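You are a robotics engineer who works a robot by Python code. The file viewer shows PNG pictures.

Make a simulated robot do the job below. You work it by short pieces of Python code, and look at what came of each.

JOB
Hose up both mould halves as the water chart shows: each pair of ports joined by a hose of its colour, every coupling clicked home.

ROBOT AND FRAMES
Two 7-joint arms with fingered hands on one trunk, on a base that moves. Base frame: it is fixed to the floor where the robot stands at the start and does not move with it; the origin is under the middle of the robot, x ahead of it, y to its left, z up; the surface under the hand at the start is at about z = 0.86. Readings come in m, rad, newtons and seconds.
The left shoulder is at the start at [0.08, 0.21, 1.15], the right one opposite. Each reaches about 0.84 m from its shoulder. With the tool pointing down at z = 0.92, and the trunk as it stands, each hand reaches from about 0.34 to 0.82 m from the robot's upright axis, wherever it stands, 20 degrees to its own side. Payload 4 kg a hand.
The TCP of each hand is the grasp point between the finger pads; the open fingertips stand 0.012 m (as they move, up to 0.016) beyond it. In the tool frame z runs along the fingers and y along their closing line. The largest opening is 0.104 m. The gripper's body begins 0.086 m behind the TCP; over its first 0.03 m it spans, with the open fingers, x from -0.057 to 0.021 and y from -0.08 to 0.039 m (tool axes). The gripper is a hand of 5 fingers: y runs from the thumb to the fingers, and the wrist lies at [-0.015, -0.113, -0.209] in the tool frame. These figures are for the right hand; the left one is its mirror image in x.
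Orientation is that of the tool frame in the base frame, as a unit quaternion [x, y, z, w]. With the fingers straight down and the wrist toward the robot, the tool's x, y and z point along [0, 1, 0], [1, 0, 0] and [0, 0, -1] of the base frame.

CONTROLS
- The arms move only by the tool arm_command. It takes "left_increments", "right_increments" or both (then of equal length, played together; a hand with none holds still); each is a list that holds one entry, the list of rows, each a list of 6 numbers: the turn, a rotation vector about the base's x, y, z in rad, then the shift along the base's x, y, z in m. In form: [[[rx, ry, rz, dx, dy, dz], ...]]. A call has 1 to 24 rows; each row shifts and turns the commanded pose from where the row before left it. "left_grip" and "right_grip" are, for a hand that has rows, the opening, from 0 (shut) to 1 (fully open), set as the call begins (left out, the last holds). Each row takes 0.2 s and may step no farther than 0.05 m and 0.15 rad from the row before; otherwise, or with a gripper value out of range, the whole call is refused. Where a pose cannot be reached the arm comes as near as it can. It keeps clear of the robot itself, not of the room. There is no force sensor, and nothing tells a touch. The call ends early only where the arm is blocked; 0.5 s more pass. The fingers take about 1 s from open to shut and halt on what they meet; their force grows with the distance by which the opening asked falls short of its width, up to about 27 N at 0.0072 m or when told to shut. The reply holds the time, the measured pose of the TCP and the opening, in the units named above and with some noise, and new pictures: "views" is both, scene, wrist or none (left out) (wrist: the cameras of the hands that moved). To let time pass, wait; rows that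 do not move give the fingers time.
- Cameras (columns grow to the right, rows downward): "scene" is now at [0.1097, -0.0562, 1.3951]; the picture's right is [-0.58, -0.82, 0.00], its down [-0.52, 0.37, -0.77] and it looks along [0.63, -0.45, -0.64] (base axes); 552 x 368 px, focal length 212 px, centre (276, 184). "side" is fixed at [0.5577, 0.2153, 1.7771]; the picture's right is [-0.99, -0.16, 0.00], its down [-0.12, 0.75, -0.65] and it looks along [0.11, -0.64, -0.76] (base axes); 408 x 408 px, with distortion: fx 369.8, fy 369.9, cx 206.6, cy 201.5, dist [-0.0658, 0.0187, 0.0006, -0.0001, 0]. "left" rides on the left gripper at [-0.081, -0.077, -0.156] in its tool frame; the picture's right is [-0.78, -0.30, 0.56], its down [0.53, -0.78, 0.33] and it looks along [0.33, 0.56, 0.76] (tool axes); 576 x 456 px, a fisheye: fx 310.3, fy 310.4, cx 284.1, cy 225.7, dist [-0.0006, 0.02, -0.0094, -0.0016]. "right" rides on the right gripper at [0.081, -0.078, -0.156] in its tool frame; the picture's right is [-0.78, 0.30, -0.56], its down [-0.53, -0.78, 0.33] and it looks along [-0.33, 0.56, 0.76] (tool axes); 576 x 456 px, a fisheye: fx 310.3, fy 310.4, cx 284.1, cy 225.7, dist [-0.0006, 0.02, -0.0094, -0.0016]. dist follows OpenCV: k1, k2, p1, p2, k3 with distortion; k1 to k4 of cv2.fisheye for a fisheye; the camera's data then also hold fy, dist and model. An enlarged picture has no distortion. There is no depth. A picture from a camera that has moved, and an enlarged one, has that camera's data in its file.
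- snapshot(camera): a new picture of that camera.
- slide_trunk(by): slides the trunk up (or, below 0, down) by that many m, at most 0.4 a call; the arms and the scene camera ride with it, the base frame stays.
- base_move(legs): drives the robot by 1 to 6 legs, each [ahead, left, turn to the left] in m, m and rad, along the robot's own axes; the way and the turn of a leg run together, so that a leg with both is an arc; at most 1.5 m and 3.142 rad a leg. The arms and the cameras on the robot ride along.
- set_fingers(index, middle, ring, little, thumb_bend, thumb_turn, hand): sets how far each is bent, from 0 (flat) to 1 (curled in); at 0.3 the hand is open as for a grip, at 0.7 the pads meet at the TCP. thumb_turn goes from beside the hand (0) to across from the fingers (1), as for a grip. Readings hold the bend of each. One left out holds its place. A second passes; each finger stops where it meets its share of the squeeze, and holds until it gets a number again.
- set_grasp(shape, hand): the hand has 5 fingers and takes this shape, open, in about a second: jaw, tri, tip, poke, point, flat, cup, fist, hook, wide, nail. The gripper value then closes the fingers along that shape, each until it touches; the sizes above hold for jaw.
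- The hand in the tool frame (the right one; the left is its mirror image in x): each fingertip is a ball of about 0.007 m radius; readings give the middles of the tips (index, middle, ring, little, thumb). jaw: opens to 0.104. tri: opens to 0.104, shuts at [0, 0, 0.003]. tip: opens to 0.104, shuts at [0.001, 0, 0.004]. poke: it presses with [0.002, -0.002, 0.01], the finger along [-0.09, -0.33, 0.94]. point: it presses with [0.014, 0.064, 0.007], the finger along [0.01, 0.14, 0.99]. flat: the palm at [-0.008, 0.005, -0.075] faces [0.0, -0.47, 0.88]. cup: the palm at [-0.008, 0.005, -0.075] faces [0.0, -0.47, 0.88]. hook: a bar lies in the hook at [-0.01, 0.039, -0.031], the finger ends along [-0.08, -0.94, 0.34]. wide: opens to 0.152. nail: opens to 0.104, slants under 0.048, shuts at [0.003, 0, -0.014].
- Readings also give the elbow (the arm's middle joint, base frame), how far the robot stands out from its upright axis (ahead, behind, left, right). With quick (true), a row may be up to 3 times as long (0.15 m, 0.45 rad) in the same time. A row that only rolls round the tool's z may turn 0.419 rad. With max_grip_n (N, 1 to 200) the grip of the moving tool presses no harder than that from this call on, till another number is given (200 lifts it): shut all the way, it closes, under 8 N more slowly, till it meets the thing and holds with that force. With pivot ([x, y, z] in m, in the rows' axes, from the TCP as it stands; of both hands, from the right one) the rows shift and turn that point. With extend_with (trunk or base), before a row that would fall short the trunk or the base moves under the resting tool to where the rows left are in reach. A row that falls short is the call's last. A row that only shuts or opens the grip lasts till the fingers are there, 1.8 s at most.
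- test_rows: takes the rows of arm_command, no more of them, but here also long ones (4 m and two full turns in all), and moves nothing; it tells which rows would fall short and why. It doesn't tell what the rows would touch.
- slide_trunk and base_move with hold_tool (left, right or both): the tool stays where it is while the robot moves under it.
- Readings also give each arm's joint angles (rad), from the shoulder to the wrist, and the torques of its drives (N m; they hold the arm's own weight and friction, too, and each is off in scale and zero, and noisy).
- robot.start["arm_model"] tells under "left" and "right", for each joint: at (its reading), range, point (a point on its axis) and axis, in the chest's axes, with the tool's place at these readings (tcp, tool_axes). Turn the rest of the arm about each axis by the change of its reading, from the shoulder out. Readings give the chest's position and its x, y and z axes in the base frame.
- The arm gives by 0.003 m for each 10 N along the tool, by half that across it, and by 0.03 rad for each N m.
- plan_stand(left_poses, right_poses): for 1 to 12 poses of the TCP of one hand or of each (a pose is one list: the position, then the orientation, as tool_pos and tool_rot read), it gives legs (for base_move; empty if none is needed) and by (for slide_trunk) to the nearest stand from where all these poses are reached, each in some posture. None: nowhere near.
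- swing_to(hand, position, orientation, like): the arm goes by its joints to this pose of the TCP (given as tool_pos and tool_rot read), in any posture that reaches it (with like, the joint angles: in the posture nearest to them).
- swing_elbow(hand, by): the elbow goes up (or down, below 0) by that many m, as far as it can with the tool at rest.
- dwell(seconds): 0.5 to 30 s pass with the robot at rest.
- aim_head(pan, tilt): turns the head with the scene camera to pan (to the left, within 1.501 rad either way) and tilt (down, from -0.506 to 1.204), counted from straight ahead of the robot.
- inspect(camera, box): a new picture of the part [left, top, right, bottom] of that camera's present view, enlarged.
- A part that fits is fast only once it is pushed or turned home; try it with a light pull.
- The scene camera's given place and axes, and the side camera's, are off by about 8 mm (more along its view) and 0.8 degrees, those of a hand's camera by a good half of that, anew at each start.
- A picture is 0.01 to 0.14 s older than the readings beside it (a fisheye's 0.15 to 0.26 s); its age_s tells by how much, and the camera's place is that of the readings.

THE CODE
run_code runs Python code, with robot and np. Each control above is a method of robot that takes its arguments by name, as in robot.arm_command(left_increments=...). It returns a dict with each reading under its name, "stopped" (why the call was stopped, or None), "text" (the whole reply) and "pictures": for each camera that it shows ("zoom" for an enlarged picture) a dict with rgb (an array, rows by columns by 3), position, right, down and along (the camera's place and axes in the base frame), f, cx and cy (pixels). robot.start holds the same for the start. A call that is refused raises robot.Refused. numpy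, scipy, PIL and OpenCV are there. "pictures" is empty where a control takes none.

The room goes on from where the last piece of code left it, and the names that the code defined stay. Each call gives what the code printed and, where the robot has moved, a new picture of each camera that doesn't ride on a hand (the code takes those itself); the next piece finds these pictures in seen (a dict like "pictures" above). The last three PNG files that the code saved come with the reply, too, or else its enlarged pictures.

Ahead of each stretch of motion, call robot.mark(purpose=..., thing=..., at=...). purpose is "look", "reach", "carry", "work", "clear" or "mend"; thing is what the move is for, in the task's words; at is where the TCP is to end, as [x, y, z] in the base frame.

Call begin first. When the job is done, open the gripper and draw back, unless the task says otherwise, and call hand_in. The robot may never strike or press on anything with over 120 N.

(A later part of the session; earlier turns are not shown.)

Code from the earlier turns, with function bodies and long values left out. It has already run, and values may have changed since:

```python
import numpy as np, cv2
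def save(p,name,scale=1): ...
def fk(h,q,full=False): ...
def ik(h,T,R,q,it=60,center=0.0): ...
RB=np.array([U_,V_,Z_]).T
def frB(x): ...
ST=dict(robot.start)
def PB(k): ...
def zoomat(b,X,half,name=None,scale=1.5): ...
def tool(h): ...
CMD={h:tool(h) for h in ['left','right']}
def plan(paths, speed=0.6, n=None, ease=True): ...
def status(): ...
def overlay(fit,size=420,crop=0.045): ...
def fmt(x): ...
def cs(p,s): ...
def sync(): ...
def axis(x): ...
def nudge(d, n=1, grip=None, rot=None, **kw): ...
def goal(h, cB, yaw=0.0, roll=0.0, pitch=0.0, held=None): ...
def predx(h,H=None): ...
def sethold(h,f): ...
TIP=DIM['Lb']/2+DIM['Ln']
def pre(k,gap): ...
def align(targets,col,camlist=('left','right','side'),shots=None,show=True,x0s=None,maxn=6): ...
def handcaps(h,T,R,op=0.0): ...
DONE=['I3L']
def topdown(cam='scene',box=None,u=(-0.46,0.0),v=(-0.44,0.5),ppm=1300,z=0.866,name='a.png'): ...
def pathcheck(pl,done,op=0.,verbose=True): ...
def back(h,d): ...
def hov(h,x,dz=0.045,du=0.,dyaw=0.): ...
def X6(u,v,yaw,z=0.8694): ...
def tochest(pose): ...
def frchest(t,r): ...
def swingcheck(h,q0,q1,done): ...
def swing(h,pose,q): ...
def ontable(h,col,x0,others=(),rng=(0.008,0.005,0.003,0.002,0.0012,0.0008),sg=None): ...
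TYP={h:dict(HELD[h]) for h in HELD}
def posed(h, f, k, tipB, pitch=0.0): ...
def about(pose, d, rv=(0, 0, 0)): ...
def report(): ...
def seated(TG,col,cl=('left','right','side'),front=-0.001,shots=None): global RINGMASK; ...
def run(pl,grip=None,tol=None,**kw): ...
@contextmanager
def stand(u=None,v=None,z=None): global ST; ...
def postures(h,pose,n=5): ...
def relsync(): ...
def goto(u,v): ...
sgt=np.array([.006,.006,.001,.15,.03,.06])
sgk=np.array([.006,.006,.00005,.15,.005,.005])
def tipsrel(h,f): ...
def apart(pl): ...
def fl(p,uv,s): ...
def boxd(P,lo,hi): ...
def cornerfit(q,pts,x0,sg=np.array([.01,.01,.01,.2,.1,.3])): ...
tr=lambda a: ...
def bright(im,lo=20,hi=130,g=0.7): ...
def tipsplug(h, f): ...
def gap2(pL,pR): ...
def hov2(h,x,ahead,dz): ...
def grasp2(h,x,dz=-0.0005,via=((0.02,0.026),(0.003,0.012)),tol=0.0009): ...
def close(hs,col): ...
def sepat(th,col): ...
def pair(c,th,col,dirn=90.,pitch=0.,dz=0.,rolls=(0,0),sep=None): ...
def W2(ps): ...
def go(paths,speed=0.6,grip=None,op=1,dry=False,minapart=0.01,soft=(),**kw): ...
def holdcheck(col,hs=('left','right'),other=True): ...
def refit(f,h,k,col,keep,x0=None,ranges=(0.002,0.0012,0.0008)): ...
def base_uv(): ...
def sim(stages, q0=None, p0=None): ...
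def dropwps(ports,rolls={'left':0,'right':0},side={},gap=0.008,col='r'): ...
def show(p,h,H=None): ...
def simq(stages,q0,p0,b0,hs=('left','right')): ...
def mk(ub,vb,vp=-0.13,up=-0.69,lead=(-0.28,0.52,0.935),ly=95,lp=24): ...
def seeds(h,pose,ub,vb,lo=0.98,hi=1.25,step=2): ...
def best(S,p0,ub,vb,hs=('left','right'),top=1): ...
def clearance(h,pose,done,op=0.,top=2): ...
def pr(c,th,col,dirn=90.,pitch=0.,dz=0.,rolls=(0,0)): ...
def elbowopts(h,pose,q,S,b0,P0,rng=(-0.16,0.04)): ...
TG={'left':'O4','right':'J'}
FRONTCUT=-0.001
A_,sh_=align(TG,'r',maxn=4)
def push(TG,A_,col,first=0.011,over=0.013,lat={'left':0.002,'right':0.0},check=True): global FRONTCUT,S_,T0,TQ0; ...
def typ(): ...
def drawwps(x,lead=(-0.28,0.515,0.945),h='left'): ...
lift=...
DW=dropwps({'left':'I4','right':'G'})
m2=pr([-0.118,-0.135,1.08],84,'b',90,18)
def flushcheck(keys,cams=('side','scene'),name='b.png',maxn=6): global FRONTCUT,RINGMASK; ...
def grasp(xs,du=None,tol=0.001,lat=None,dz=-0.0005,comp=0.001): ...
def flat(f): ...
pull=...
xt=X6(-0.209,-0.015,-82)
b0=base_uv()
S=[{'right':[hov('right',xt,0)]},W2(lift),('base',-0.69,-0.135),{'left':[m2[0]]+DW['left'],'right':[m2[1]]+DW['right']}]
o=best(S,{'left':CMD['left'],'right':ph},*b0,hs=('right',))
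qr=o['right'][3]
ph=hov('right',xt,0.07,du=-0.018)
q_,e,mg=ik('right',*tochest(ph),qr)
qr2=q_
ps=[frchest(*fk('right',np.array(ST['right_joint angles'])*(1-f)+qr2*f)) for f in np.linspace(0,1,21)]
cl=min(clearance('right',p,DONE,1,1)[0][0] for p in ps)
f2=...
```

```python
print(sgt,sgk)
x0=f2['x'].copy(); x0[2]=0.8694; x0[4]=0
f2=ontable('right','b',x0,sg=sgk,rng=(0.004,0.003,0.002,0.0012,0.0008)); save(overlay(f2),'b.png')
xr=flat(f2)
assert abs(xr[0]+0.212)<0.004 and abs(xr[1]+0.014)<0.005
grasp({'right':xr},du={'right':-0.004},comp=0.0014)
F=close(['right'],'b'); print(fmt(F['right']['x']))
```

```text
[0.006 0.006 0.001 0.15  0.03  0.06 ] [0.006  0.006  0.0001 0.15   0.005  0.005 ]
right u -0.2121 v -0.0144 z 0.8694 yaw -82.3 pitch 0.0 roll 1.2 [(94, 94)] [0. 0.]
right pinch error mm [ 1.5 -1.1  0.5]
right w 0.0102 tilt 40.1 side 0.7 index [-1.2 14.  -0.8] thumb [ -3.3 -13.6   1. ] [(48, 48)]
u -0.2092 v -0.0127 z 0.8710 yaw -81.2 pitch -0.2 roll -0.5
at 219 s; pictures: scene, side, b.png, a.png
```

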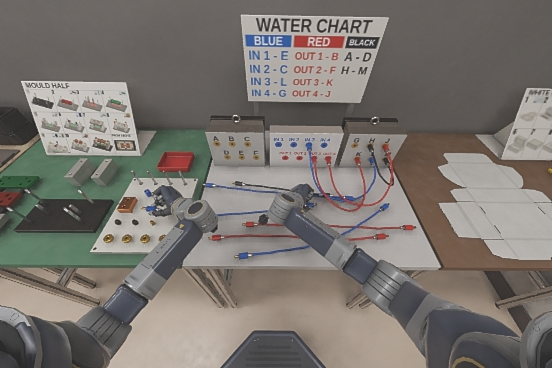

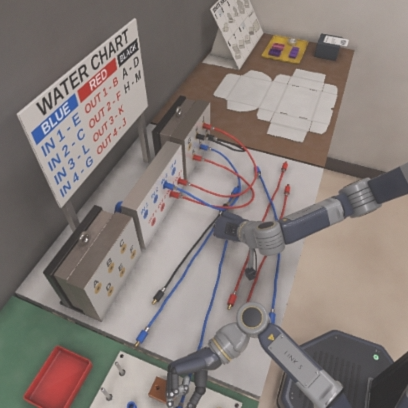

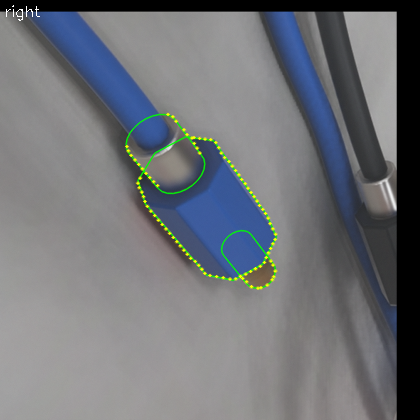

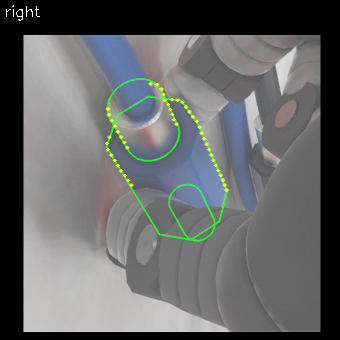

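```python
sync()
lift=[(goal('left',[-0.282,0.503,0.97],95,0,26),goal('right',[-0.222,-0.013,0.925],-80,0,17)),pr([-0.255,0.24,1.01],14,'b',95,25),pr([-0.25,0.14,1.08],45,'b',90,25)]
DW=dropwps({'left':'I4','right':'G'}); m2=pr([-0.118,-0.135,1.08],84,'b',90,20)
_=sim([W2(lift),('base',-0.69,-0.135),{'left':[m2[0]]+DW['left'],'right':[m2[1]]+DW['right']}])
for h,k in (('left','I4'),('right','G')): print([clearance(h,p,DONE,0,2) for p in DW[h][1:]+[goal(h,pre(k,-0.0143))]])
robot.mark(purpose='carry',thing='blue hose to IN 4 and G',at=goal('left',pre('I4',0.008))[0].tolist())
r=go(W2(lift),speed=0.5); goto(-0.69,-0.135); status()
holdcheck('b')
```

```text
0 left margin 0.44 j6 1.18 elbow low 1.02 in 0.34 err 0.0 [ 1.2  0.7 -1.6  2.1 -0.2 -1.2 -0.3] [-0.63  0.52  1.06]
0 right margin 0.28 j6 1.3 elbow low 1.03 in 0.23 err 0.0 [ 0.9  0.6 -1.5  2.1 -0.3 -1.3 -0.3] [-0.6  -0.25  1.04]
   apart (227, 'wrist', 'wrist')
2 left margin 0.44 j6 0.48 elbow low 1.06 in 0.38 err 0.0 [ 0.6  1.3 -1.7  1.3  1.5 -0.5 -1.2] [-0.37  0.25  1.2 ]
2 right margin 0.46 j6 0.55 elbow low 1.04 in 0.37 err 0.0 [ 0.6  1.2 -1.6  1.3  1.5 -0.6 -1.2] [-0.38 -0.51  1.18]
   apart (46, 'index', 'index')
[[(34, 'hose I3L', 'thumb'), (37, 'plug I3', 'thumb')], [(27, 'hose I3L', 'thumb'), (29, 'plug I3', 'thumb')], [(8, 'face', 'thumb'), (23, 'plug I3', 'thumb')]]
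[[(34, 'hose HM', 'thumb'), (36, 'plug H', 'thumb')], [(27, 'hose HM', 'thumb'), (29, 'plug H', 'thumb')], [(9, 'face', 'thumb'), (23, 'plug H', 'thumb')]]
left 18 rows [(28, 'green low', 'thumb', 0), (48, 'table', 'camera', 0), (108, 'green posts', 'index', 0)]
right 18 rows [(38, 'hose O3K', 'index', 1), (38, 'table', 'middle', 0), (40, 'hose I3L', 'little', 0)]
hands apart 67
base [-0.6871 -0.138 ] 0.0
left tcp [-0.1644  0.1069  1.081 ] err mm [ 0.  -0.1 -0. ] rot err deg [0. 0. 0.] w 0.0112 elbow [-0.55  0.27  1.06] q [ 1.16  0.72 -1.63  2.14 -0.21 -1.18 -0.32]
right tcp [-0.1657 -0.3232  1.0747] err mm [0. 0. 0.] rot err deg [0. 0. 0.] w 0.01 elbow [-0.52 -0.5   1.04] q [ 0.91  0.65 -1.55  2.1  -0.32 -1.32 -0.31]
left w 0.0112 tilt 38.5 side 0.1 index [-2.7 13.6 -0.7] thumb [ -2.2 -14.4  -0.5] [(49, 49)]
right w 0.01 tilt 38.1 side -1.0 index [-2.6 13.7  0.3] thumb [ -2.2 -12.9   0.7] [(49, 49)]
at 226 s; pictures: scene, side, a.png
```

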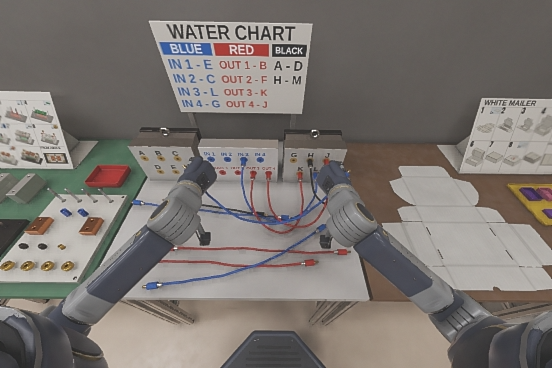

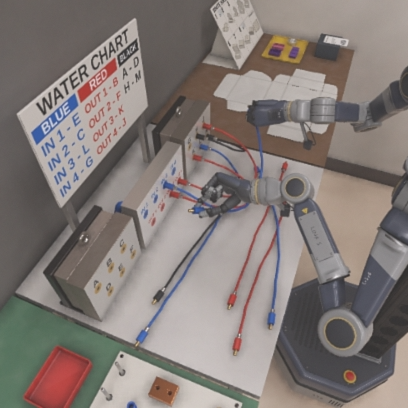

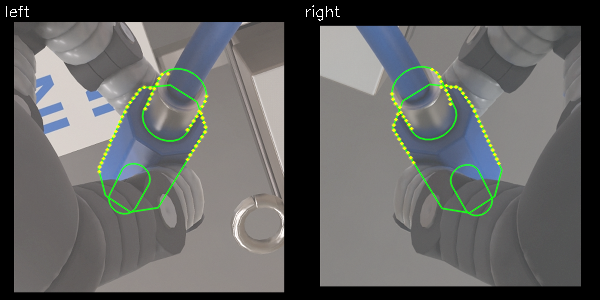

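```python
def approach(ports,col,mids,rolls={'left':0,'right':0},side={},soft=(),speed=0.5,dry=False):
    global TG,FRONTCUT,A_,sh_
    DW=dropwps(ports,rolls=rolls,side=side); W={'left':[m[0] for m in mids]+DW['left'],'right':[m[1] for m in mids]+DW['right']}
    r=go(W,speed=speed,op=0,soft=soft,dry=dry)
    if dry: return r
    TG=dict(ports); FRONTCUT=-0.001; A_,sh_=align(TG,col,maxn=4)
    for h in TG: tipsplug(h,A_[h])
m2=pr([-0.118,-0.135,1.08],82,'b',90,22)
approach({'left':'I4','right':'G'},'b',[m2]); status()
```

```text
left 18 rows [(27, 'hose I3L', 'thumb', 17), (29, 'face', 'little', 17), (29, 'plug I3', 'thumb', 17)]
right 18 rows [(27, 'hose HM', 'thumb', 17), (29, 'face', 'little', 17), (29, 'plug H', 'thumb', 17)]
hands apart 48
left I4 tip mm [-10.2  -1.5  12.2] front [-23.4  -0.9   6.7] yaw -2.9 pitch 22.3 [(41, 52), (68, 76), (67, 67)] sh [ 0.1  0.2 -0.   0.2  0.2 -0. ] in tool [3.8 0.1 6.1] [0.959 0.046 0.281]
right G tip mm [-11.1   5.7   8.2] front [-24.8   2.4   5.9] yaw 13.7 pitch 9.4 [(29, 37), (16, 22), (10, 16)] sh [-0.2  0.  -0.3  0.1  0.1  0.2] in tool [-3.  -1.3  3.3] [-0.858  0.216  0.466]
left w 0.0115 tilt 16.4 side 2.7 index [-4.3 12.9  1.1] thumb [ -5.6 -15.2   1.3] [(41, 52), (68, 76), (67, 67)]
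right w 0.0096 tilt 28.5 side 12.5 index [ 0.3 13.2 -1.9] thumb [ -5.1 -12.3  -1. ] [(29, 37), (16, 22), (10, 16)]
left tcp [-0.0433 -0.0748  0.9887] err mm [-2.5  1.   1.3] rot err deg [-0.08 -0.12 -0.02] w 0.0115 elbow [-0.38  0.25  1.2 ] q [ 0.58  1.28 -1.62  1.27  1.54 -0.56 -1.22]
right tcp [-0.0397 -0.1987  0.9902] err mm [ 1.1 -2.4  1.7] rot err deg [ 0.12 -0.12  0.04] w 0.0096 elbow [-0.39 -0.51  1.18] q [ 0.57  1.23 -1.54  1.25  1.54 -0.63 -1.31]
at 237 s; pictures: scene, side, a.png
```

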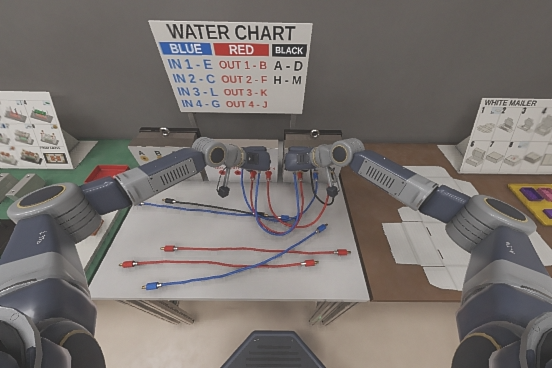

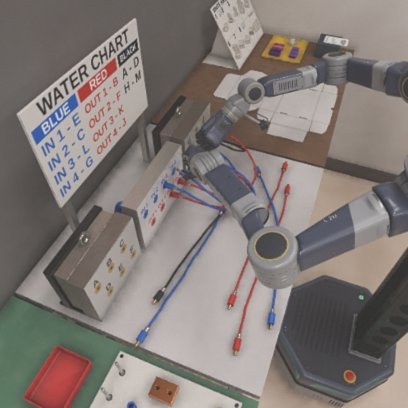

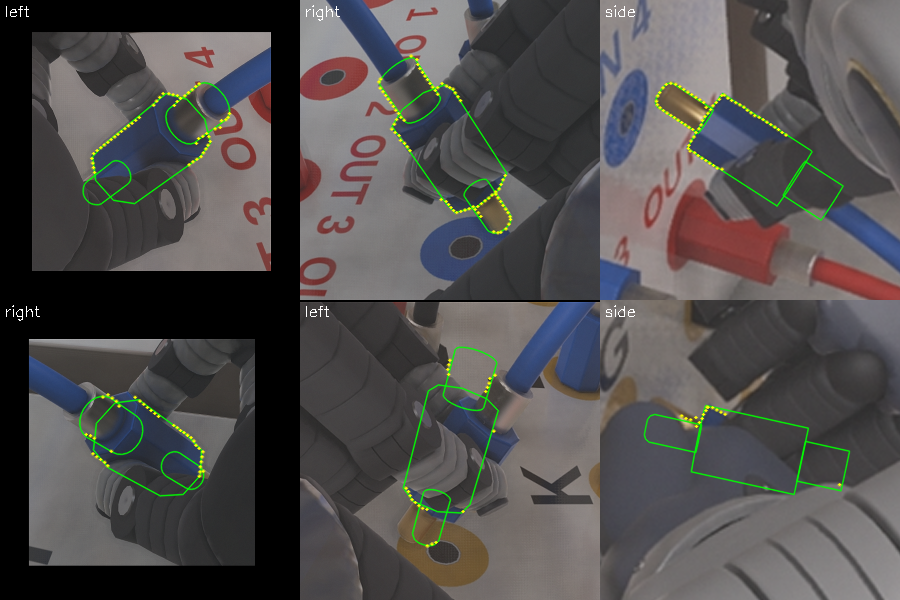

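```python
def guess(h,tilt):
    m=1 if h=='left' else -1; a=np.array([m*np.cos(np.radians(tilt)),0,np.sin(np.radians(tilt))]); return predx(h,dict(ct=np.array([0,0,0.0038])+a*0.004,at=a))
A_,sh_=align(TG,'b',shots=sh_,x0s={'left':A_['left']['x'],'right':guess('right',12)})
for h in TG: tipsplug(h,A_[h])
save(zoomat(sh_['side']['b'],frB(np.array([-0.13,-0.136,0.93])),60),'b.png',1.5)
```

```text
left I4 tip mm [-10.3  -1.4  12.3] front [-23.4  -0.8   6.8] yaw -2.6 pitch 22.6 [(42, 54), (69, 77), (67, 67)] sh [ 0.1  0.2 -0.   0.2  0.2  0. ] in tool [3.9 0.2 6.1] [0.96  0.041 0.277]
right G tip mm [-10.4   3.2  12.6] front [-23.3   2.    6.6] yaw 5.1 pitch 24.5 [(48, 52), (57, 61), (19, 21)] sh [-0.1 -0.1 -0.3  0.  -0.1  0.2] in tool [-3.1  0.5  6.8] [-0.97   0.065  0.232]
left w 0.0115 tilt 16.1 side 2.4 index [-4.3 12.8  1.2] thumb [ -5.6 -15.3   1.3] [(42, 54), (69, 77), (67, 67)]
right w 0.0096 tilt 13.5 side 3.7 index [-3.1 11.4  2.3] thumb [ -4.4 -14.6   3.1] [(48, 52), (57, 61), (19, 21)]
at 237 s; pictures: a.png, b.png
```

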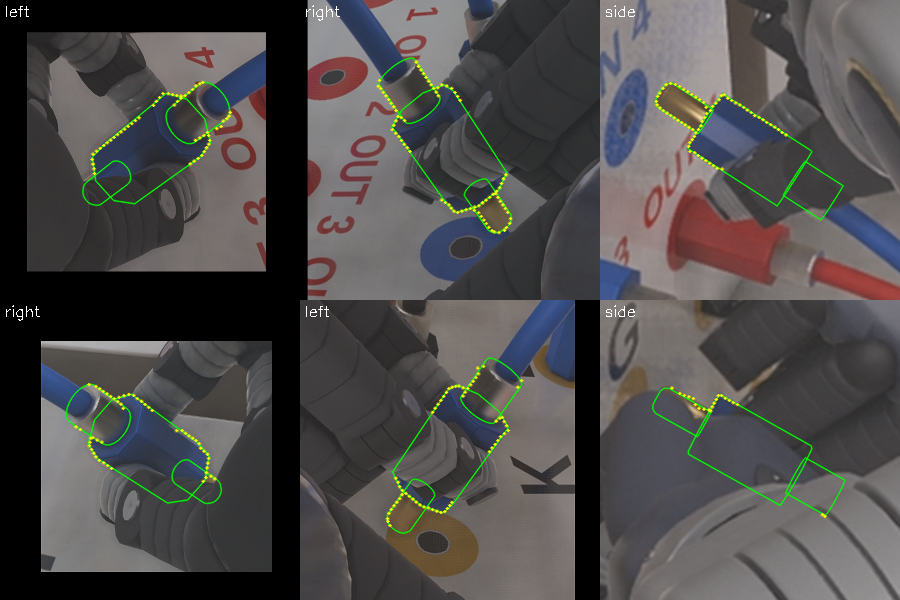

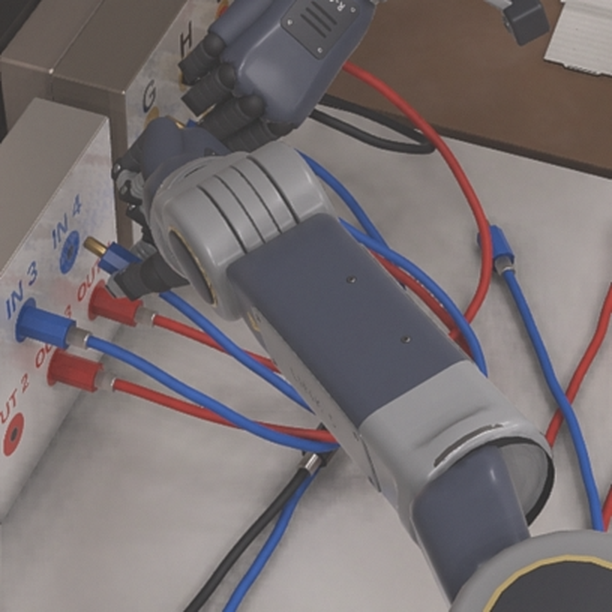

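```python
for h in TG: sethold(h,A_[h])
robot.mark(purpose='work',thing='blue hose couplings into IN 4 and G',at=goal('left',pre('I4',-0.0143),held=TYP['left'])[0].tolist())
pl=plan({h:[posed(h,A_[h],TG[h],[-0.002,0,0.0003],A_[h]['x'][4]-np.radians(3.5))] for h in TG},n=4,ease=False); pathcheck(pl,DONE,0)
r=run(pl)
A_,sh_=align(TG,'b',maxn=4)
for h in TG: tipsplug(h,A_[h])
```

```text
left 4 rows [(16, 'face', 'little', 3), (23, 'hose I3L', 'thumb', 3), (24, 'plug I3', 'thumb', 3), (45, 'plug O3', 'thumb', 3)]
right 4 rows [(15, 'face', 'little', 3), (22, 'hose HM', 'thumb', 3), (24, 'plug H', 'thumb', 3), (45, 'plug K', 'thumb', 3)]
hands apart 47
left I4 tip mm [-2.4  0.6  1.9] front [-15.7   0.6  -3.3] yaw 0.0 pitch 21.6 [(37, 50), (52, 54), (65, 66)] sh [ 0.5  0.4  0.1  0.1  0.2 -0.3] in tool [3.7 0.  6. ] [0.972 0.044 0.229]
right G tip mm [-3.4  0.3  2.3] front [-16.1   0.3  -4.2] yaw 0.3 pitch 26.9 [(46, 49), (45, 47), (22, 27)] sh [-0.  -0.2  0.1 -0.1 -0.1 -0.2] in tool [-3.   0.5  7.1] [-0.989  0.07   0.132]
left w 0.0119 tilt 13.3 side 2.5 index [-4.1 13.   1.4] thumb [ -5.4 -15.1   1.6] [(37, 50), (52, 54), (65, 66)]
right w 0.0108 tilt 7.6 side 4.0 index [-4.3 12.9  1.9] thumb [ -5.7 -13.8   4. ] [(46, 49), (45, 47), (22, 27)]
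at 252 s; pictures: scene, side, a.png
```

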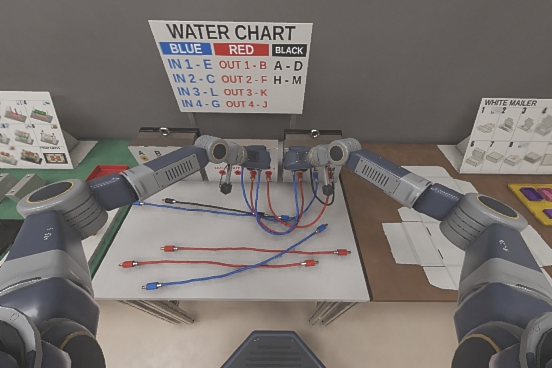

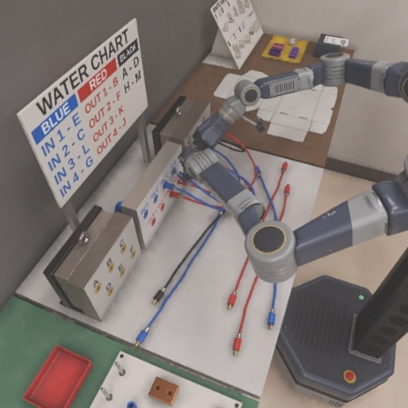

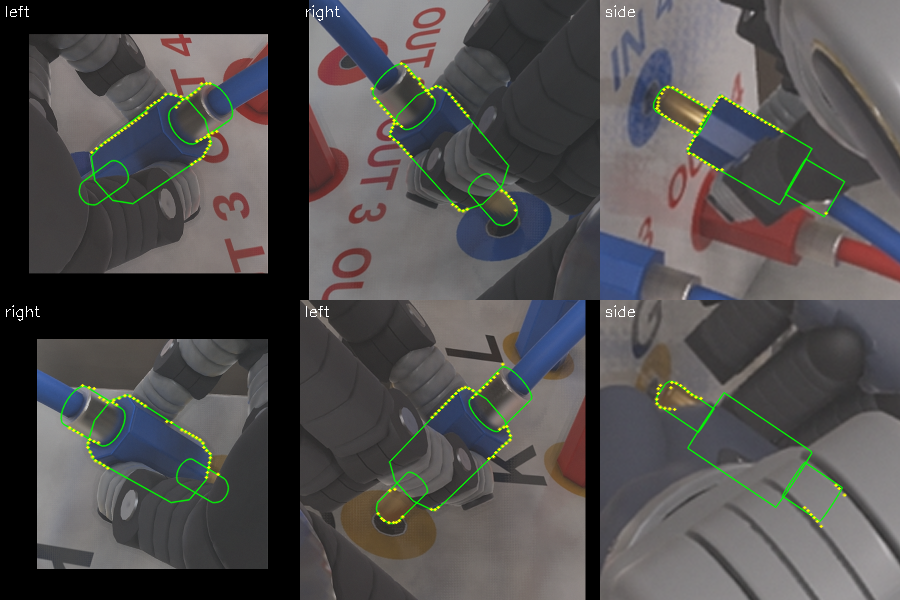

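```python
def quick(h,f,col):
    o='left' if h=='right' else 'right'; vs=[]
    for c in (h,o):
        p=zoomat(sh_[c]['b'],frB(f['x'][:3]+axis(f['x'])*(0 if c==h else 0.008)),48); vs.append((p,cs(p,sh_[c])))
    return vs
V={h:quick(h,A_[h],'b') for h in TG}; Q={}
for h in TG:
    g=dict(A_[h]); g['views']=V[h]; Q[h]=refit(g,h,TG[h],'b',[0,1],ranges=(0.003,0.002,0.001))
TQ0={h:np.array(ST[h+'_joint torques']) for h in TG}; T0={h:tool(h) for h in TG}
P={}
for h in TG:
    sc=Q[h]['tip']-axis(Q[h]['x'])*0.00375; print(h,'sphere',(sc*1000).round(1))
    assert abs(sc[2])<0.004 and abs(sc[1])<0.003
    P[h]=[back(h,[0.0015,-sc[1],-sc[2]-0.0008]),back(h,[-sc[0]+0.0025,-sc[1],-sc[2]-0.0003])]
r=run(plan(P,n=4,ease=False)); report()
A_,sh_=align(TG,'b',maxn=3,x0s={h:predx(h,dict(ct=Q[h]['ct'],at=Q[h]['Rt'][:,0],lt=Q[h]['Rt'][:,1])) for h in TG})
```

```text
left I4 tip mm [-2.1  1.5  1.1] yaw 0.9 pitch 21.1 [(39, 50), (54, 56)] [ 0.3 -0.   0.2  0.1] sd [0.26 0.22 0.21]
right G tip mm [-3.4  0.4  2. ] yaw 0.2 pitch 26.8 [(46, 52), (47, 49)] [ 0.  -0.   0.  -0.1] sd [0.24 0.21 0.2 ]
left sphere [-5.6  1.4 -0.2]
right sphere [-6.8  0.4  0.3]
left moved [ 4.2 -2.7 -0.5] force [ 4.3 -1.6 -0.4] 0.0117
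right moved [ 6.  -0.6 -1.5] force [0.6 2.8 0.9] 0.0113
left I4 tip mm [2.1 0.7 0.5] front [-11.2  -0.3  -4.7] yaw 4.4 pitch 21.5 [(40, 45), (44, 46), (57, 58)] sh [ 0.3  0.3  0.   0.1  0.1 -0.2] in tool [ 2.7 -0.5  6.4] [ 0.973 -0.026  0.228]
right G tip mm [2.2 0.5 1.1] front [-10.4  -0.7  -5.4] yaw 5.6 pitch 27.2 [(45, 50), (49, 49), (12, 13)] sh [ 0.5  0.1  0.4 -0.3 -0.  -0. ] in tool [-0.7  0.4  6.5] [-0.98   0.155  0.122]
at 257 s; pictures: scene, side, a.png
```

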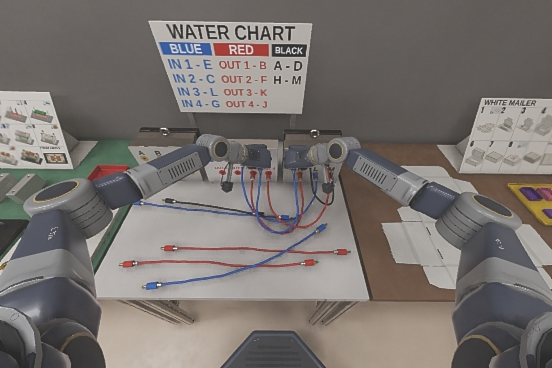

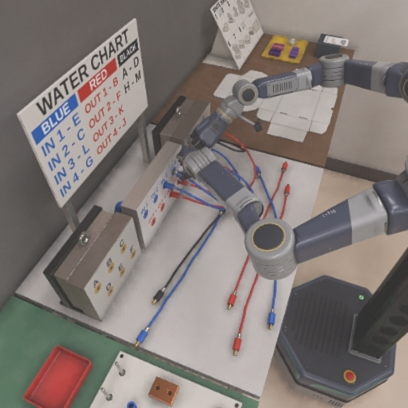

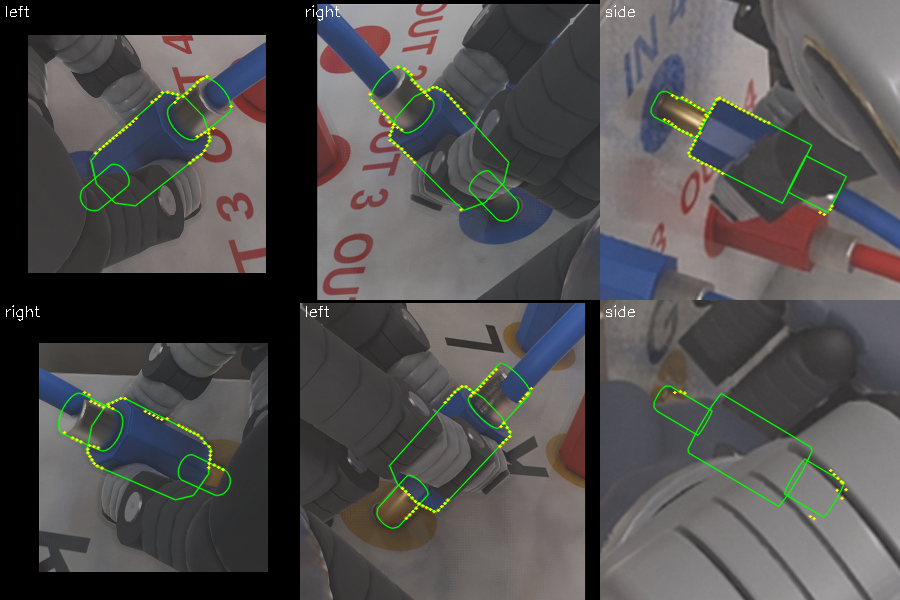

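```python
P={'left':[about(CMD['left'],[0.001,0.001,0.006],[0,-2,0]),about(CMD['left'],[0.003,0.0022,0.0125],[0,-4.5,0])],
   'right':[about(CMD['right'],[0.001,0.0005,0.007],[0,-2,0]),about(CMD['right'],[0.002,0.001,0.015],[0,-4.5,0])]}
r=run(plan(P,n=6,ease=False)); report()
def axguess(h,k,depth,pitch=3.,f=None):
    x=np.r_[0,0,0,0,np.radians(pitch),0 if f is None else f['x'][5]]; x[:3]=PB(k)+[depth,0,0]-axis(x)*TIP; return x
A_,sh_=align(TG,'b',maxn=3,x0s={h:axguess(h,TG[h],0.007,3,A_[h]) for h in TG})
for h in TG: tipsplug(h,A_[h])
```

```text
left moved [ 7.2 -3.1  8.8] force [6.1 0.9 4.5] 0.0096
right moved [ 8.3  1.6 11.4] force [ 6.5 -0.8  4.7] 0.0083
left I4 tip mm [ 4.7 -0.2  0.3] front [-9.5 -0.9 -1.2] yaw 2.7 pitch 6.0 [(40, 41), (46, 46), (43, 43)] sh [ 0.  -0.  -0.1  0.2 -0.1  0.1] in tool [0.3 0.  7. ] [ 0.842 -0.006  0.539]
right G tip mm [3.3 0.  0.5] front [-10.8   2.1  -0.5] yaw -8.5 pitch 3.9 [(51, 51), (47, 47), (0, 0)] sh [0.  0.2 0.2 0.3 0.  0. ] in tool [2.2 1.9 7. ] [-0.825 -0.096  0.556]
left w 0.0096 tilt 32.6 side -0.3 index [-2.7 11.2  2.1] thumb [ -5.  -14.3   0.7] [(40, 41), (46, 46), (43, 43)]
right w 0.0083 tilt 34.0 side -5.5 index [-1.3  7.5  3.4] thumb [ -4.2 -14.3   2.6] [(51, 51), (47, 47), (0, 0)]
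at 259 s; pictures: scene, side, a.png
```

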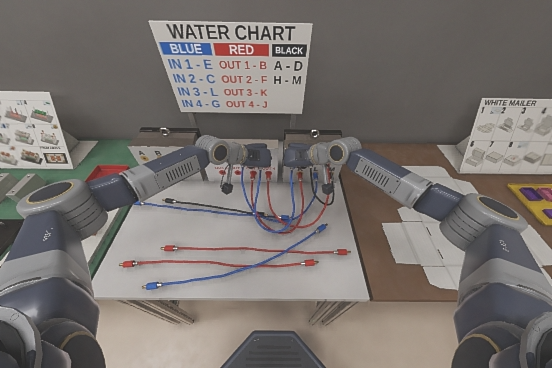

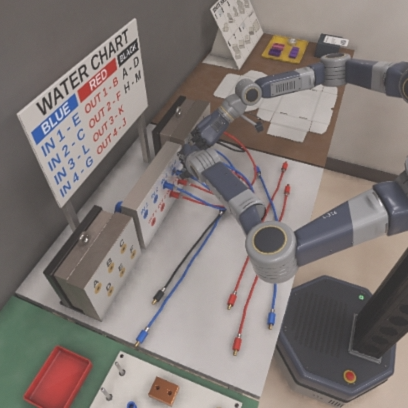

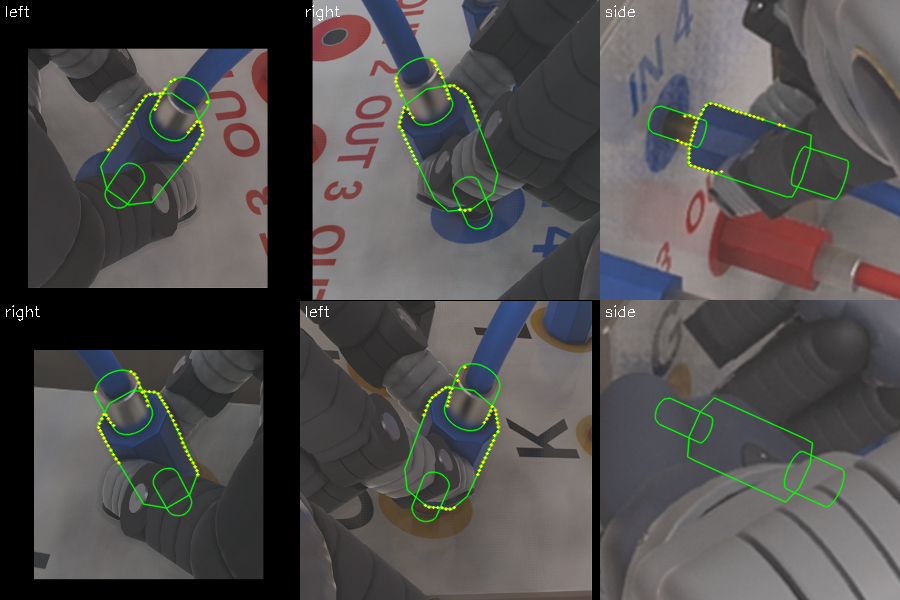

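```python
P={'left':[about(CMD['left'],[0.002,0.002,0.003],[0,0,-0.5]),about(CMD['left'],[0.008,0.0035,0.0035],[0,-1,-1.5])],
   'right':[about(CMD['right'],[0.001,-0.005,0.002],[0,0,1.5]),about(CMD['right'],[0.008,-0.007,0.0025],[0,-1,3])]}
r=run(plan(P,n=5,ease=False),tol=0.03); report()
FRONTCUT=-0.003; S_=seated(TG,'b',front=-0.005)
for h in TG: tipsplug(h,S_[h])
```

```text
left moved [11.1 -0.2 13.6] force [11.6  2.4  3.6] 0.0095
right moved [11.7 -3.8 14.9] force [13.1 -1.1  4.2] 0.0081
left I4 front mm [-6.3  0.1  0.6] sd 0.23 yaw -1.7 pitch -3.2 [(38, 39), (47, 48), (16, 16)] in tool [-0.8  0.4  6.6] [0.732 0.042 0.68 ]
right G front mm [-6.2 -0.3  0.7] sd 0.21 yaw 3.2 pitch -3.3 [(45, 46), (54, 57), (8, 8)] in tool [1.1 2.2 7.2] [-0.735  0.052  0.676]
left w 0.0095 tilt 42.9 side 2.4 index [-2.7  9.8  2.8] thumb [ -3.7 -11.6   3. ] [(38, 39), (47, 48), (16, 16)]
right w 0.0081 tilt 42.6 side 3.0 index [-3.   9.1  1.4] thumb [ -4.1 -11.5   4.6] [(45, 46), (54, 57), (8, 8)]
at 261 s; pictures: scene, side, a.png
```

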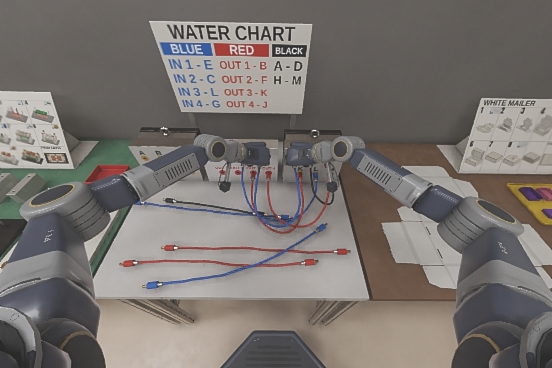

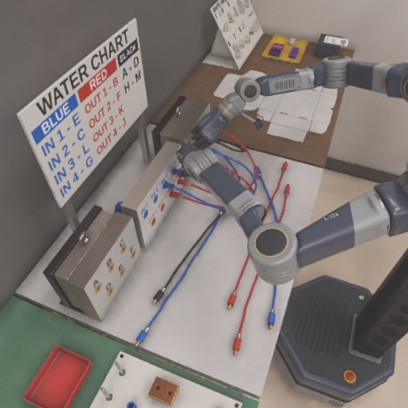

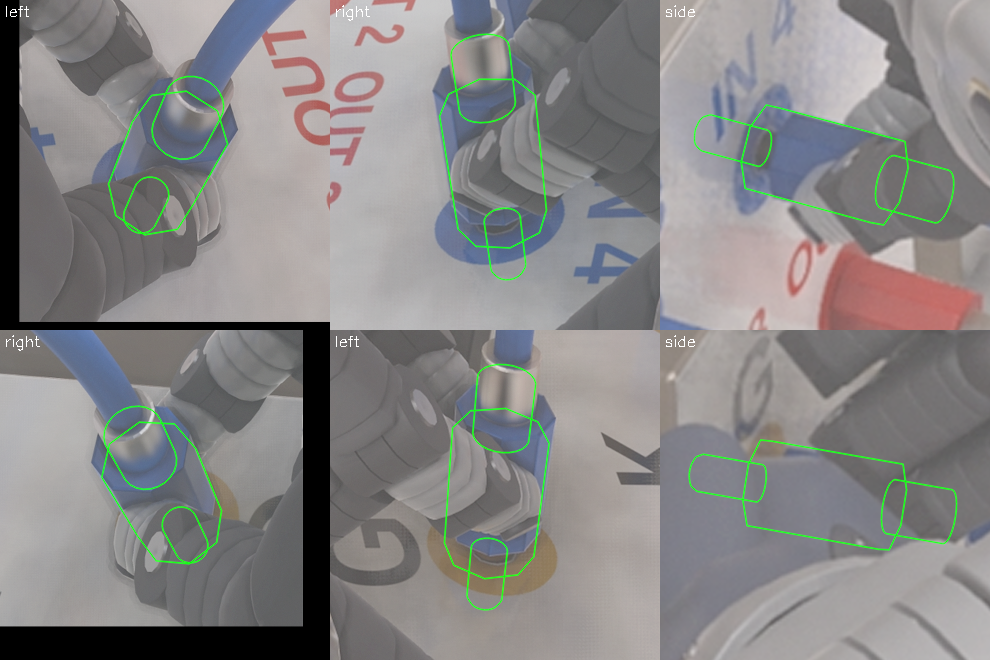

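```python
P={h:[about(CMD[h],[0.003,0,-0.0025]),about(CMD[h],[0.0135,0,-0.003])] for h in TG}
r=run(plan(P,n=4,ease=False),tol=0.03); report()
S_=seated(TG,'b',front=-0.001)
for h in TG: tipsplug(h,S_[h])
```

```text
left moved [18.2 -0.2 12.5] force [17.3  2.5  4. ] 0.01
right moved [19.6 -1.3 13.3] force [22.1 -1.3  2.7] 0.0081
left I4 front mm [-0.2 -0.1  0.1] sd 0.23 yaw 0.3 pitch -0.0 [(33, 33), (40, 44), (6, 6)] in tool [-2.3  0.3  6. ] [0.77  0.005 0.639]
right G front mm [-0.2  0.1  0.1] sd 0.23 yaw 0.7 pitch -0.1 [(44, 44), (42, 43), (5, 5)] in tool [3.3 2.1 6.7] [-0.775  0.007  0.632]
left w 0.01 tilt 39.7 side 0.3 index [-0.9  9.   2.3] thumb [ -3.3 -12.7   3.1] [(33, 33), (40, 44), (6, 6)]
right w 0.0081 tilt 39.2 side 0.4 index [-1.3  9.1  2.6] thumb [ -2.1 -12.5   4.4] [(44, 44), (42, 43), (5, 5)]
at 262 s; pictures: scene, side, a.png
```

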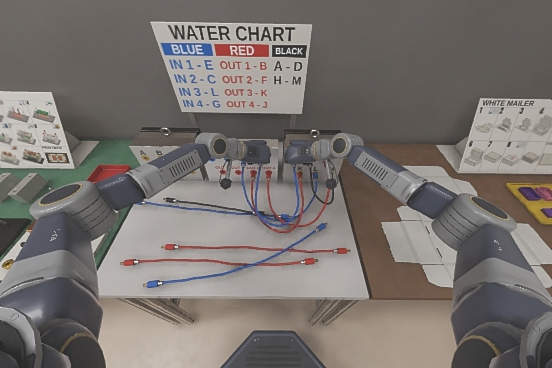

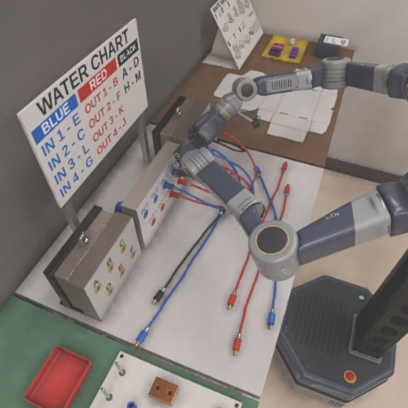

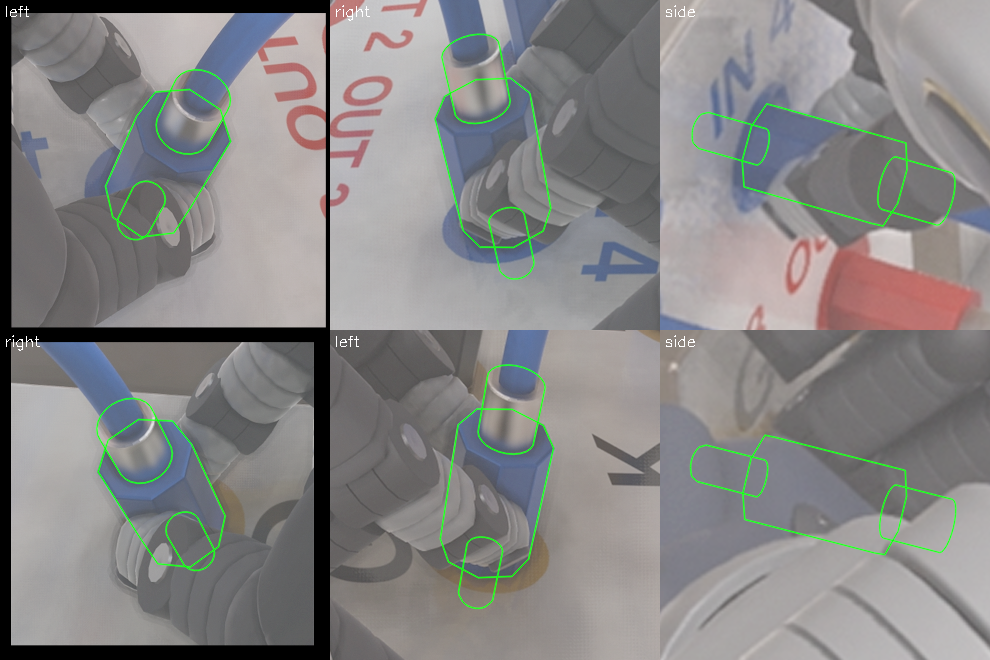

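```python
def pulltest(col,extra=0.0062):
    global S_
    d={}
    for h in TG:
        e=(CMD[h][0]-tool(h)[0])@RB; d[h]=[-e[0]-extra,-e[1]*0.8,-e[2]*0.8]
    print({h:(np.array(d[h])*1000).round(1) for h in d})
    nudge(d,n=4,tol=0.03); report(); S_=seated(TG,col,front=-0.0005)
pulltest('b')
```

```text
{'left': array([-22.1,  -2.8,   0.8]), 'right': array([-20. ,   2.8,   0.3])}
left moved [15.3  1.  12.1] force [-8.7  3.8  4.2] 0.0091
right moved [17.5 -1.3 14. ] force [-5.7 -3.7  2.9] 0.0075
left I4 front mm [-0.6  0.2  0.1] sd 0.24 yaw -1.3 pitch -0.4 [(32, 32), (41, 41), (8, 8)] in tool [0.1 0.7 7.1] [0.754 0.038 0.656]
right G front mm [-0.3 -0.   0.1] sd 0.23 yaw 0.7 pitch 0.4 [(47, 47), (38, 42), (3, 4)] in tool [1.  2.  7.1] [-0.772  0.018  0.636]
at 263 s; pictures: scene, side, a.png
```

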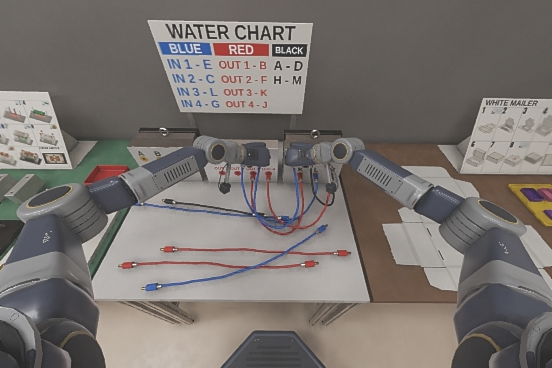

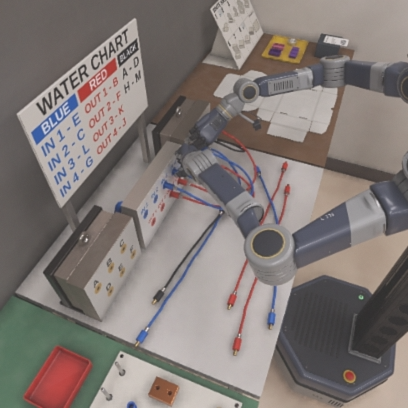

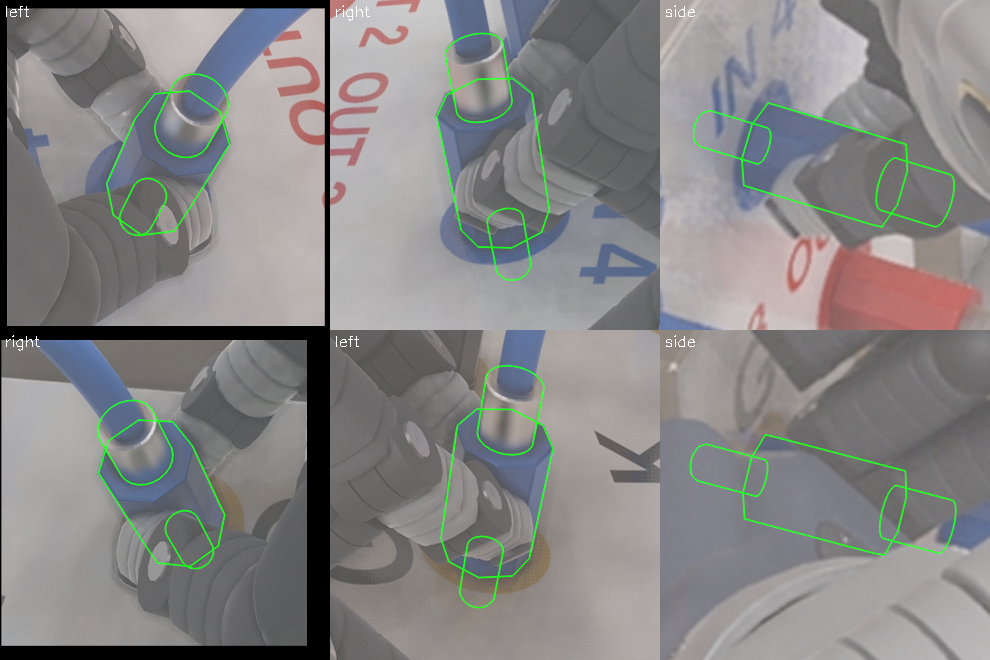

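```python
DONE.append('I4G'); relsync(); typ()
for rl in (0,20,35,50):
    print(rl,[ (rr,)+gap2(goal('left',pre('A',0.0),0,rl),goal('right',pre('D',0.0),0,rr)) for rr in (20,30,40,50)])
for rr in (20,30,40,50): print(rr,clearance('right',goal('right',pre('D',-0.0143),0,rr),DONE,0,3),postures('right',goal('right',pre('D',-0.0143),0,rr)) if 0 else '')
with stand(-0.69,0.33):
    for rr in (0,30,40,50): print('R',rr,postures('right',goal('right',pre('D',-0.0143),0,rr)))
    for rl in (0,20,35,50): print('L',rl,postures('left',goal('left',pre('A',-0.0143),0,rl)))
print(clearance('right',hov('right',X6(-0.21,-0.293,-52),0),DONE,1,4))
print(clearance('left',hov('left',X6(-0.113,0.381,83),0),DONE,1,4))
```

```text
0 [(20, 2, 'index', 'ring'), (30, 14, 'index', 'ring'), (40, 22, 'index', 'ring'), (50, 29, 'index', 'middle')]
20 [(20, 8, 'index', 'little'), (30, 17, 'index', 'ring'), (40, 26, 'index', 'ring'), (50, 33, 'index', 'middle')]
35 [(20, 10, 'index', 'little'), (30, 20, 'index', 'ring'), (40, 29, 'index', 'ring'), (50, 36, 'index', 'middle')]
50 [(20, 13, 'index', 'little'), (30, 24, 'index', 'ring'), (40, 32, 'index', 'ring'), (50, 38, 'thumb', 'index')]
20 [(9, 'face', 'little'), (81, 'table', 'camera'), (118, 'green posts', 'index')] 
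30 [(9, 'face', 'little'), (60, 'table', 'camera'), (103, 'hose I3L', 'wrist')] 
40 [(9, 'face', 'little'), (38, 'table', 'camera'), (85, 'hose I3L', 'wrist')] 
50 [(9, 'face', 'little'), (16, 'table', 'camera'), (82, 'hose I3L', 'wrist')] 
R 0 (np.float64(0.75), [0.21, 0.83, -0.81, 0.96, 1.08, -0.85, -1.59], [-0.4, 0.06, 1.07])
R 30 (np.float64(-0.74), [0.42, 1.07, -1.73, 0.75, -0.03, 0.64, 0.53], [-0.37, -0.0, 1.14])
R 40 (np.float64(-0.94), [0.38, 0.97, -1.58, 0.6, -0.01, 0.84, 0.47], [-0.38, 0.01, 1.11])
R 50 (np.float64(-1.18), [0.26, 0.9, -1.37, 0.37, -0.01, 1.08, 0.45], [-0.38, 0.04, 1.09])
L 0 (np.float64(0.89), [0.23, 0.91, -0.8, 1.1, 1.03, -0.99, -1.44], [-0.38, 0.61, 1.09])
L 20 (np.float64(-0.51), [0.47, 1.39, -1.95, 1.04, -0.02, 0.41, 0.76], [-0.35, 0.69, 1.24])
L 35 (np.float64(-0.71), [0.52, 1.18, -1.75, 0.93, 0.02, 0.61, 0.61], [-0.37, 0.7, 1.17])
L 50 (np.float64(-0.95), [0.47, 0.97, -1.48, 0.75, -0.04, 0.85, 0.57], [-0.39, 0.67, 1.11])
[(-10, 'hose O4J', 'ring'), (21, 'hose I3L', 'index'), (28, 'hose O3K', 'index'), (31, 'hose HM', 'little')]
[(33, 'table', 'middle'), (59, 'green low', 'thumb'), (74, 'green posts', 'thumb'), (75, 'face', 'index')]
at 263 s; pictures: none, as the robot has not moved
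```

```python
xb=X6(-0.113,0.381,83); xk=X6(-0.101,0.265,82); xkt=X6(-0.136,0.055,-99)
park=[goal('left',[-0.125,0.378,0.895],86,0,11),goal('left',[-0.20,0.367,0.925],97,0,21),goal('left',[-0.258,0.357,0.895],104,0,11),goal('left',[-0.265,0.357,0.8694],105,0,0)]
lead=goal('left',[-0.083,0.395,0.90],82,0,-18)
print(gap2(lead,hov('right',xkt,0)),gap2(lead,hov2('right',xkt,0.025,0.045)),clearance('left',lead,DONE,0,3),clearance('right',hov2('right',xkt,0.025,0.045),DONE,1,3),clearance('right',hov2('right',xkt,0.0,0.0),DONE,1,3))
def ADwps(rr=30,gap=0.008):
    c=[(goal('left',[-0.09,0.395,0.96],78,0,-5),goal('right',[-0.136,0.06,0.935],-95,0,6)),
       pr([-0.115,0.25,1.02],30,'k',85,10),
       pr([-0.11,0.30,1.03],68,'k',90,12,dz=0.02,rolls=(0,8)),
       (goal('left',[-0.085,0.365,1.03],4,0,4),goal('right',[-0.085,0.25,0.975],-4,rr*0.7,8)),
       (goal('left',pre('A',gap)+[-0.012,0.004,0.012],0,0,1),goal('right',pre('D',gap)+[-0.012,-0.018,0.012],0,rr,2)),
       (goal('left',pre('A',gap),0,0,0),goal('right',pre('D',gap),0,rr,0))]
    return c
c=ADwps(); print([gap2(*p) for p in c])
for ub,vb,z in [(-0.69,0.20,None),(-0.69,0.13,None),(-0.66,0.15,None),(-0.72,0.17,None)]:
    S=[{'left':[hov('left',xk,0)]},{'left':[goal('left',[-0.095,0.30,0.885],82,0,0),lead],'right':[hov2('right',xkt,0,0)]},W2(c)]
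    best(S,{'left':hov('left',xk,0.045),'right':hov2('right',xkt,0.025,0.045)},ub,vb)
```

```text
(6, 'camera', 'wrist') (21, 'camera', 'camera') [(42, 'green posts', 'little'), (51, 'face', 'index'), (65, 'green low', 'thumb')] [(44, 'hose I3L', 'little'), (64, 'hose O3K', 'index'), (78, 'table', 'middle')] [(33, 'table', 'middle'), (76, 'hose I3L', 'little'), (89, 'face', 'index')]
[(-5, 'camera', 'wrist'), (43, 'camera', 'camera'), (121, 'index', 'index'), (66, 'index', 'index'), (32, 'index', 'ring'), (14, 'index', 'ring')]
-0.69 0.2 left ((0.41), (1.07), [((0.48), (1.44), (1.06)), ((0.58), (1.22), (1.03)), ((0.6), (0.96), (1.03))], ([-0.12,  0.8 , -1.  ,  1.08, -0.27, -1.54,  0.58]), ([ 0.7 ,  1.  , -1.16,  1.23,  1.41, -0.98, -1.6 ]))
-0.69 0.2 right ((0.25), (1.02), [((0.39), (1.55), (1.02)), ((0.36), (0.56), (1.0))], ([-0.1 ,  0.55, -0.56,  1.27, -0.63, -1.63,  0.45]), ([-0.01,  0.73, -0.69,  0.77,  1.85, -0.59, -2.12]))
-0.69 0.13 left ((0.48), (1.05), [((0.53), (1.4), (1.04)), ((0.63), (1.15), (1.03)), ((0.6), (0.92), (1.03))], ([ 0.13,  0.71, -1.06,  1.26, -0.3 , -1.5 ,  0.47]), ([ 0.82,  1.04, -1.17,  1.16,  1.56, -1.04, -1.78]))
-0.69 0.13 right ((-0.46), (1.14), [((0.26), (1.66), (1.13)), ((0.23), (-0.36), (1.11))], ([ 0.  ,  1.08, -1.55,  1.1 ,  0.29, -1.77,  1.05]), ([-0.09,  1.01, -1.43,  0.59, -0.07,  0.36,  0.5 ]))
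-0.66 0.15 left ((0.43), (1.05), [((0.43), (1.5), (1.05)), ((0.53), (1.2), (1.03)), ((0.49), (0.69), (1.04))], ([ 0.15,  0.73, -1.21,  1.34, -0.24, -1.6 ,  0.57]), ([ 0.93,  1.16, -1.47,  1.33,  1.71, -0.85, -1.67]))
-0.66 0.15 right ((0.07), (1.02), [((0.26), (1.68), (1.02)), ((0.22), (0.17), (1.01))], ([-0.16,  0.58, -0.7 ,  1.28, -0.56, -1.77,  0.58]), ([-0.  ,  0.76, -1.  ,  0.84,  2.07, -0.37, -2.11]))
-0.72 0.17 left ((0.48), (1.07), [((0.57), (1.35), (1.06)), ((0.67), (1.14), (1.04)), ((0.69), (0.9), (1.05))], ([-0.05,  0.83, -0.99,  1.03, -0.24, -1.45,  0.53]), ([ 0.65,  1.06, -1.12,  1.05,  1.53, -1.  , -1.75]))
-0.72 0.17 right ((0.2), (1.04), [((0.43), (1.51), (1.04)), ((0.4), (0.49), (1.02))], ([-0.22,  0.68, -0.5 ,  1.07, -0.6 , -1.6 ,  0.51]), ([-0.19,  0.88, -0.56,  0.47,  1.98, -0.61, -2.3 ]))
at 263 s; pictures: none, as the robot has not moved
```

```python
for z in (0.90,0.92):
    for pt in (-12,-18,-25):
        print(z,pt,[(y,)+gap2(goal('left',[-0.083,0.393,z],y,0,pt),hov('right',xkt,0)) for y in (70,82,94)])
for rl in (-20,20,35): print('roll',rl,[(pt,)+gap2(goal('left',[-0.083,0.393,0.91],82,rl,pt),hov('right',xkt,0)) for pt in (10,0,-10,-18)])
P_,R_,N_=handcaps('left',*lead); print(P_[N_=='camera'][-1],P_[N_=='wrist'][-1]); P_,R_,N_=handcaps('right',*hov('right',xkt,0)); print(P_[N_=='camera'][-1],P_[N_=='wrist'][-1])
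```

```text
0.9 -12 [(70, 13, 'camera', 'wrist'), (82, -5, 'camera', 'wrist'), (94, 3, 'camera', 'wrist')]
0.9 -18 [(70, 23, 'camera', 'wrist'), (82, 4, 'camera', 'wrist'), (94, 7, 'camera', 'wrist')]
0.9 -25 [(70, 41, 'camera', 'wrist'), (82, 22, 'camera', 'wrist'), (94, 18, 'camera', 'wrist')]
0.92 -12 [(70, 10, 'camera', 'wrist'), (82, -8, 'camera', 'wrist'), (94, 0, 'camera', 'wrist')]
0.92 -18 [(70, 24, 'camera', 'wrist'), (82, 6, 'camera', 'wrist'), (94, 8, 'camera', 'wrist')]
0.92 -25 [(70, 44, 'camera', 'wrist'), (82, 26, 'camera', 'wrist'), (94, 22, 'camera', 'wrist')]
roll -20 [(10, -3, 'camera', 'wrist'), (0, -1, 'camera', 'wrist'), (-10, 12, 'camera', 'wrist'), (-18, 32, 'camera', 'wrist')]
roll 20 [(10, -5, 'camera', 'camera'), (0, -10, 'camera', 'camera'), (-10, 1, 'camera', 'wrist'), (-18, -3, 'camera', 'wrist')]
roll 35 [(10, 19, 'camera', 'camera'), (0, 0, 'camera', 'camera'), (-10, -5, 'camera', 'camera'), (-18, 6, 'camera', 'camera')]
[-0.1948  0.2696  1.036 ] [-0.207   0.3549  1.1076]
[-0.1936  0.2472  0.9457] [-0.2273  0.2009  1.0421]
at 263 s; pictures: none, as the robot has not moved
```

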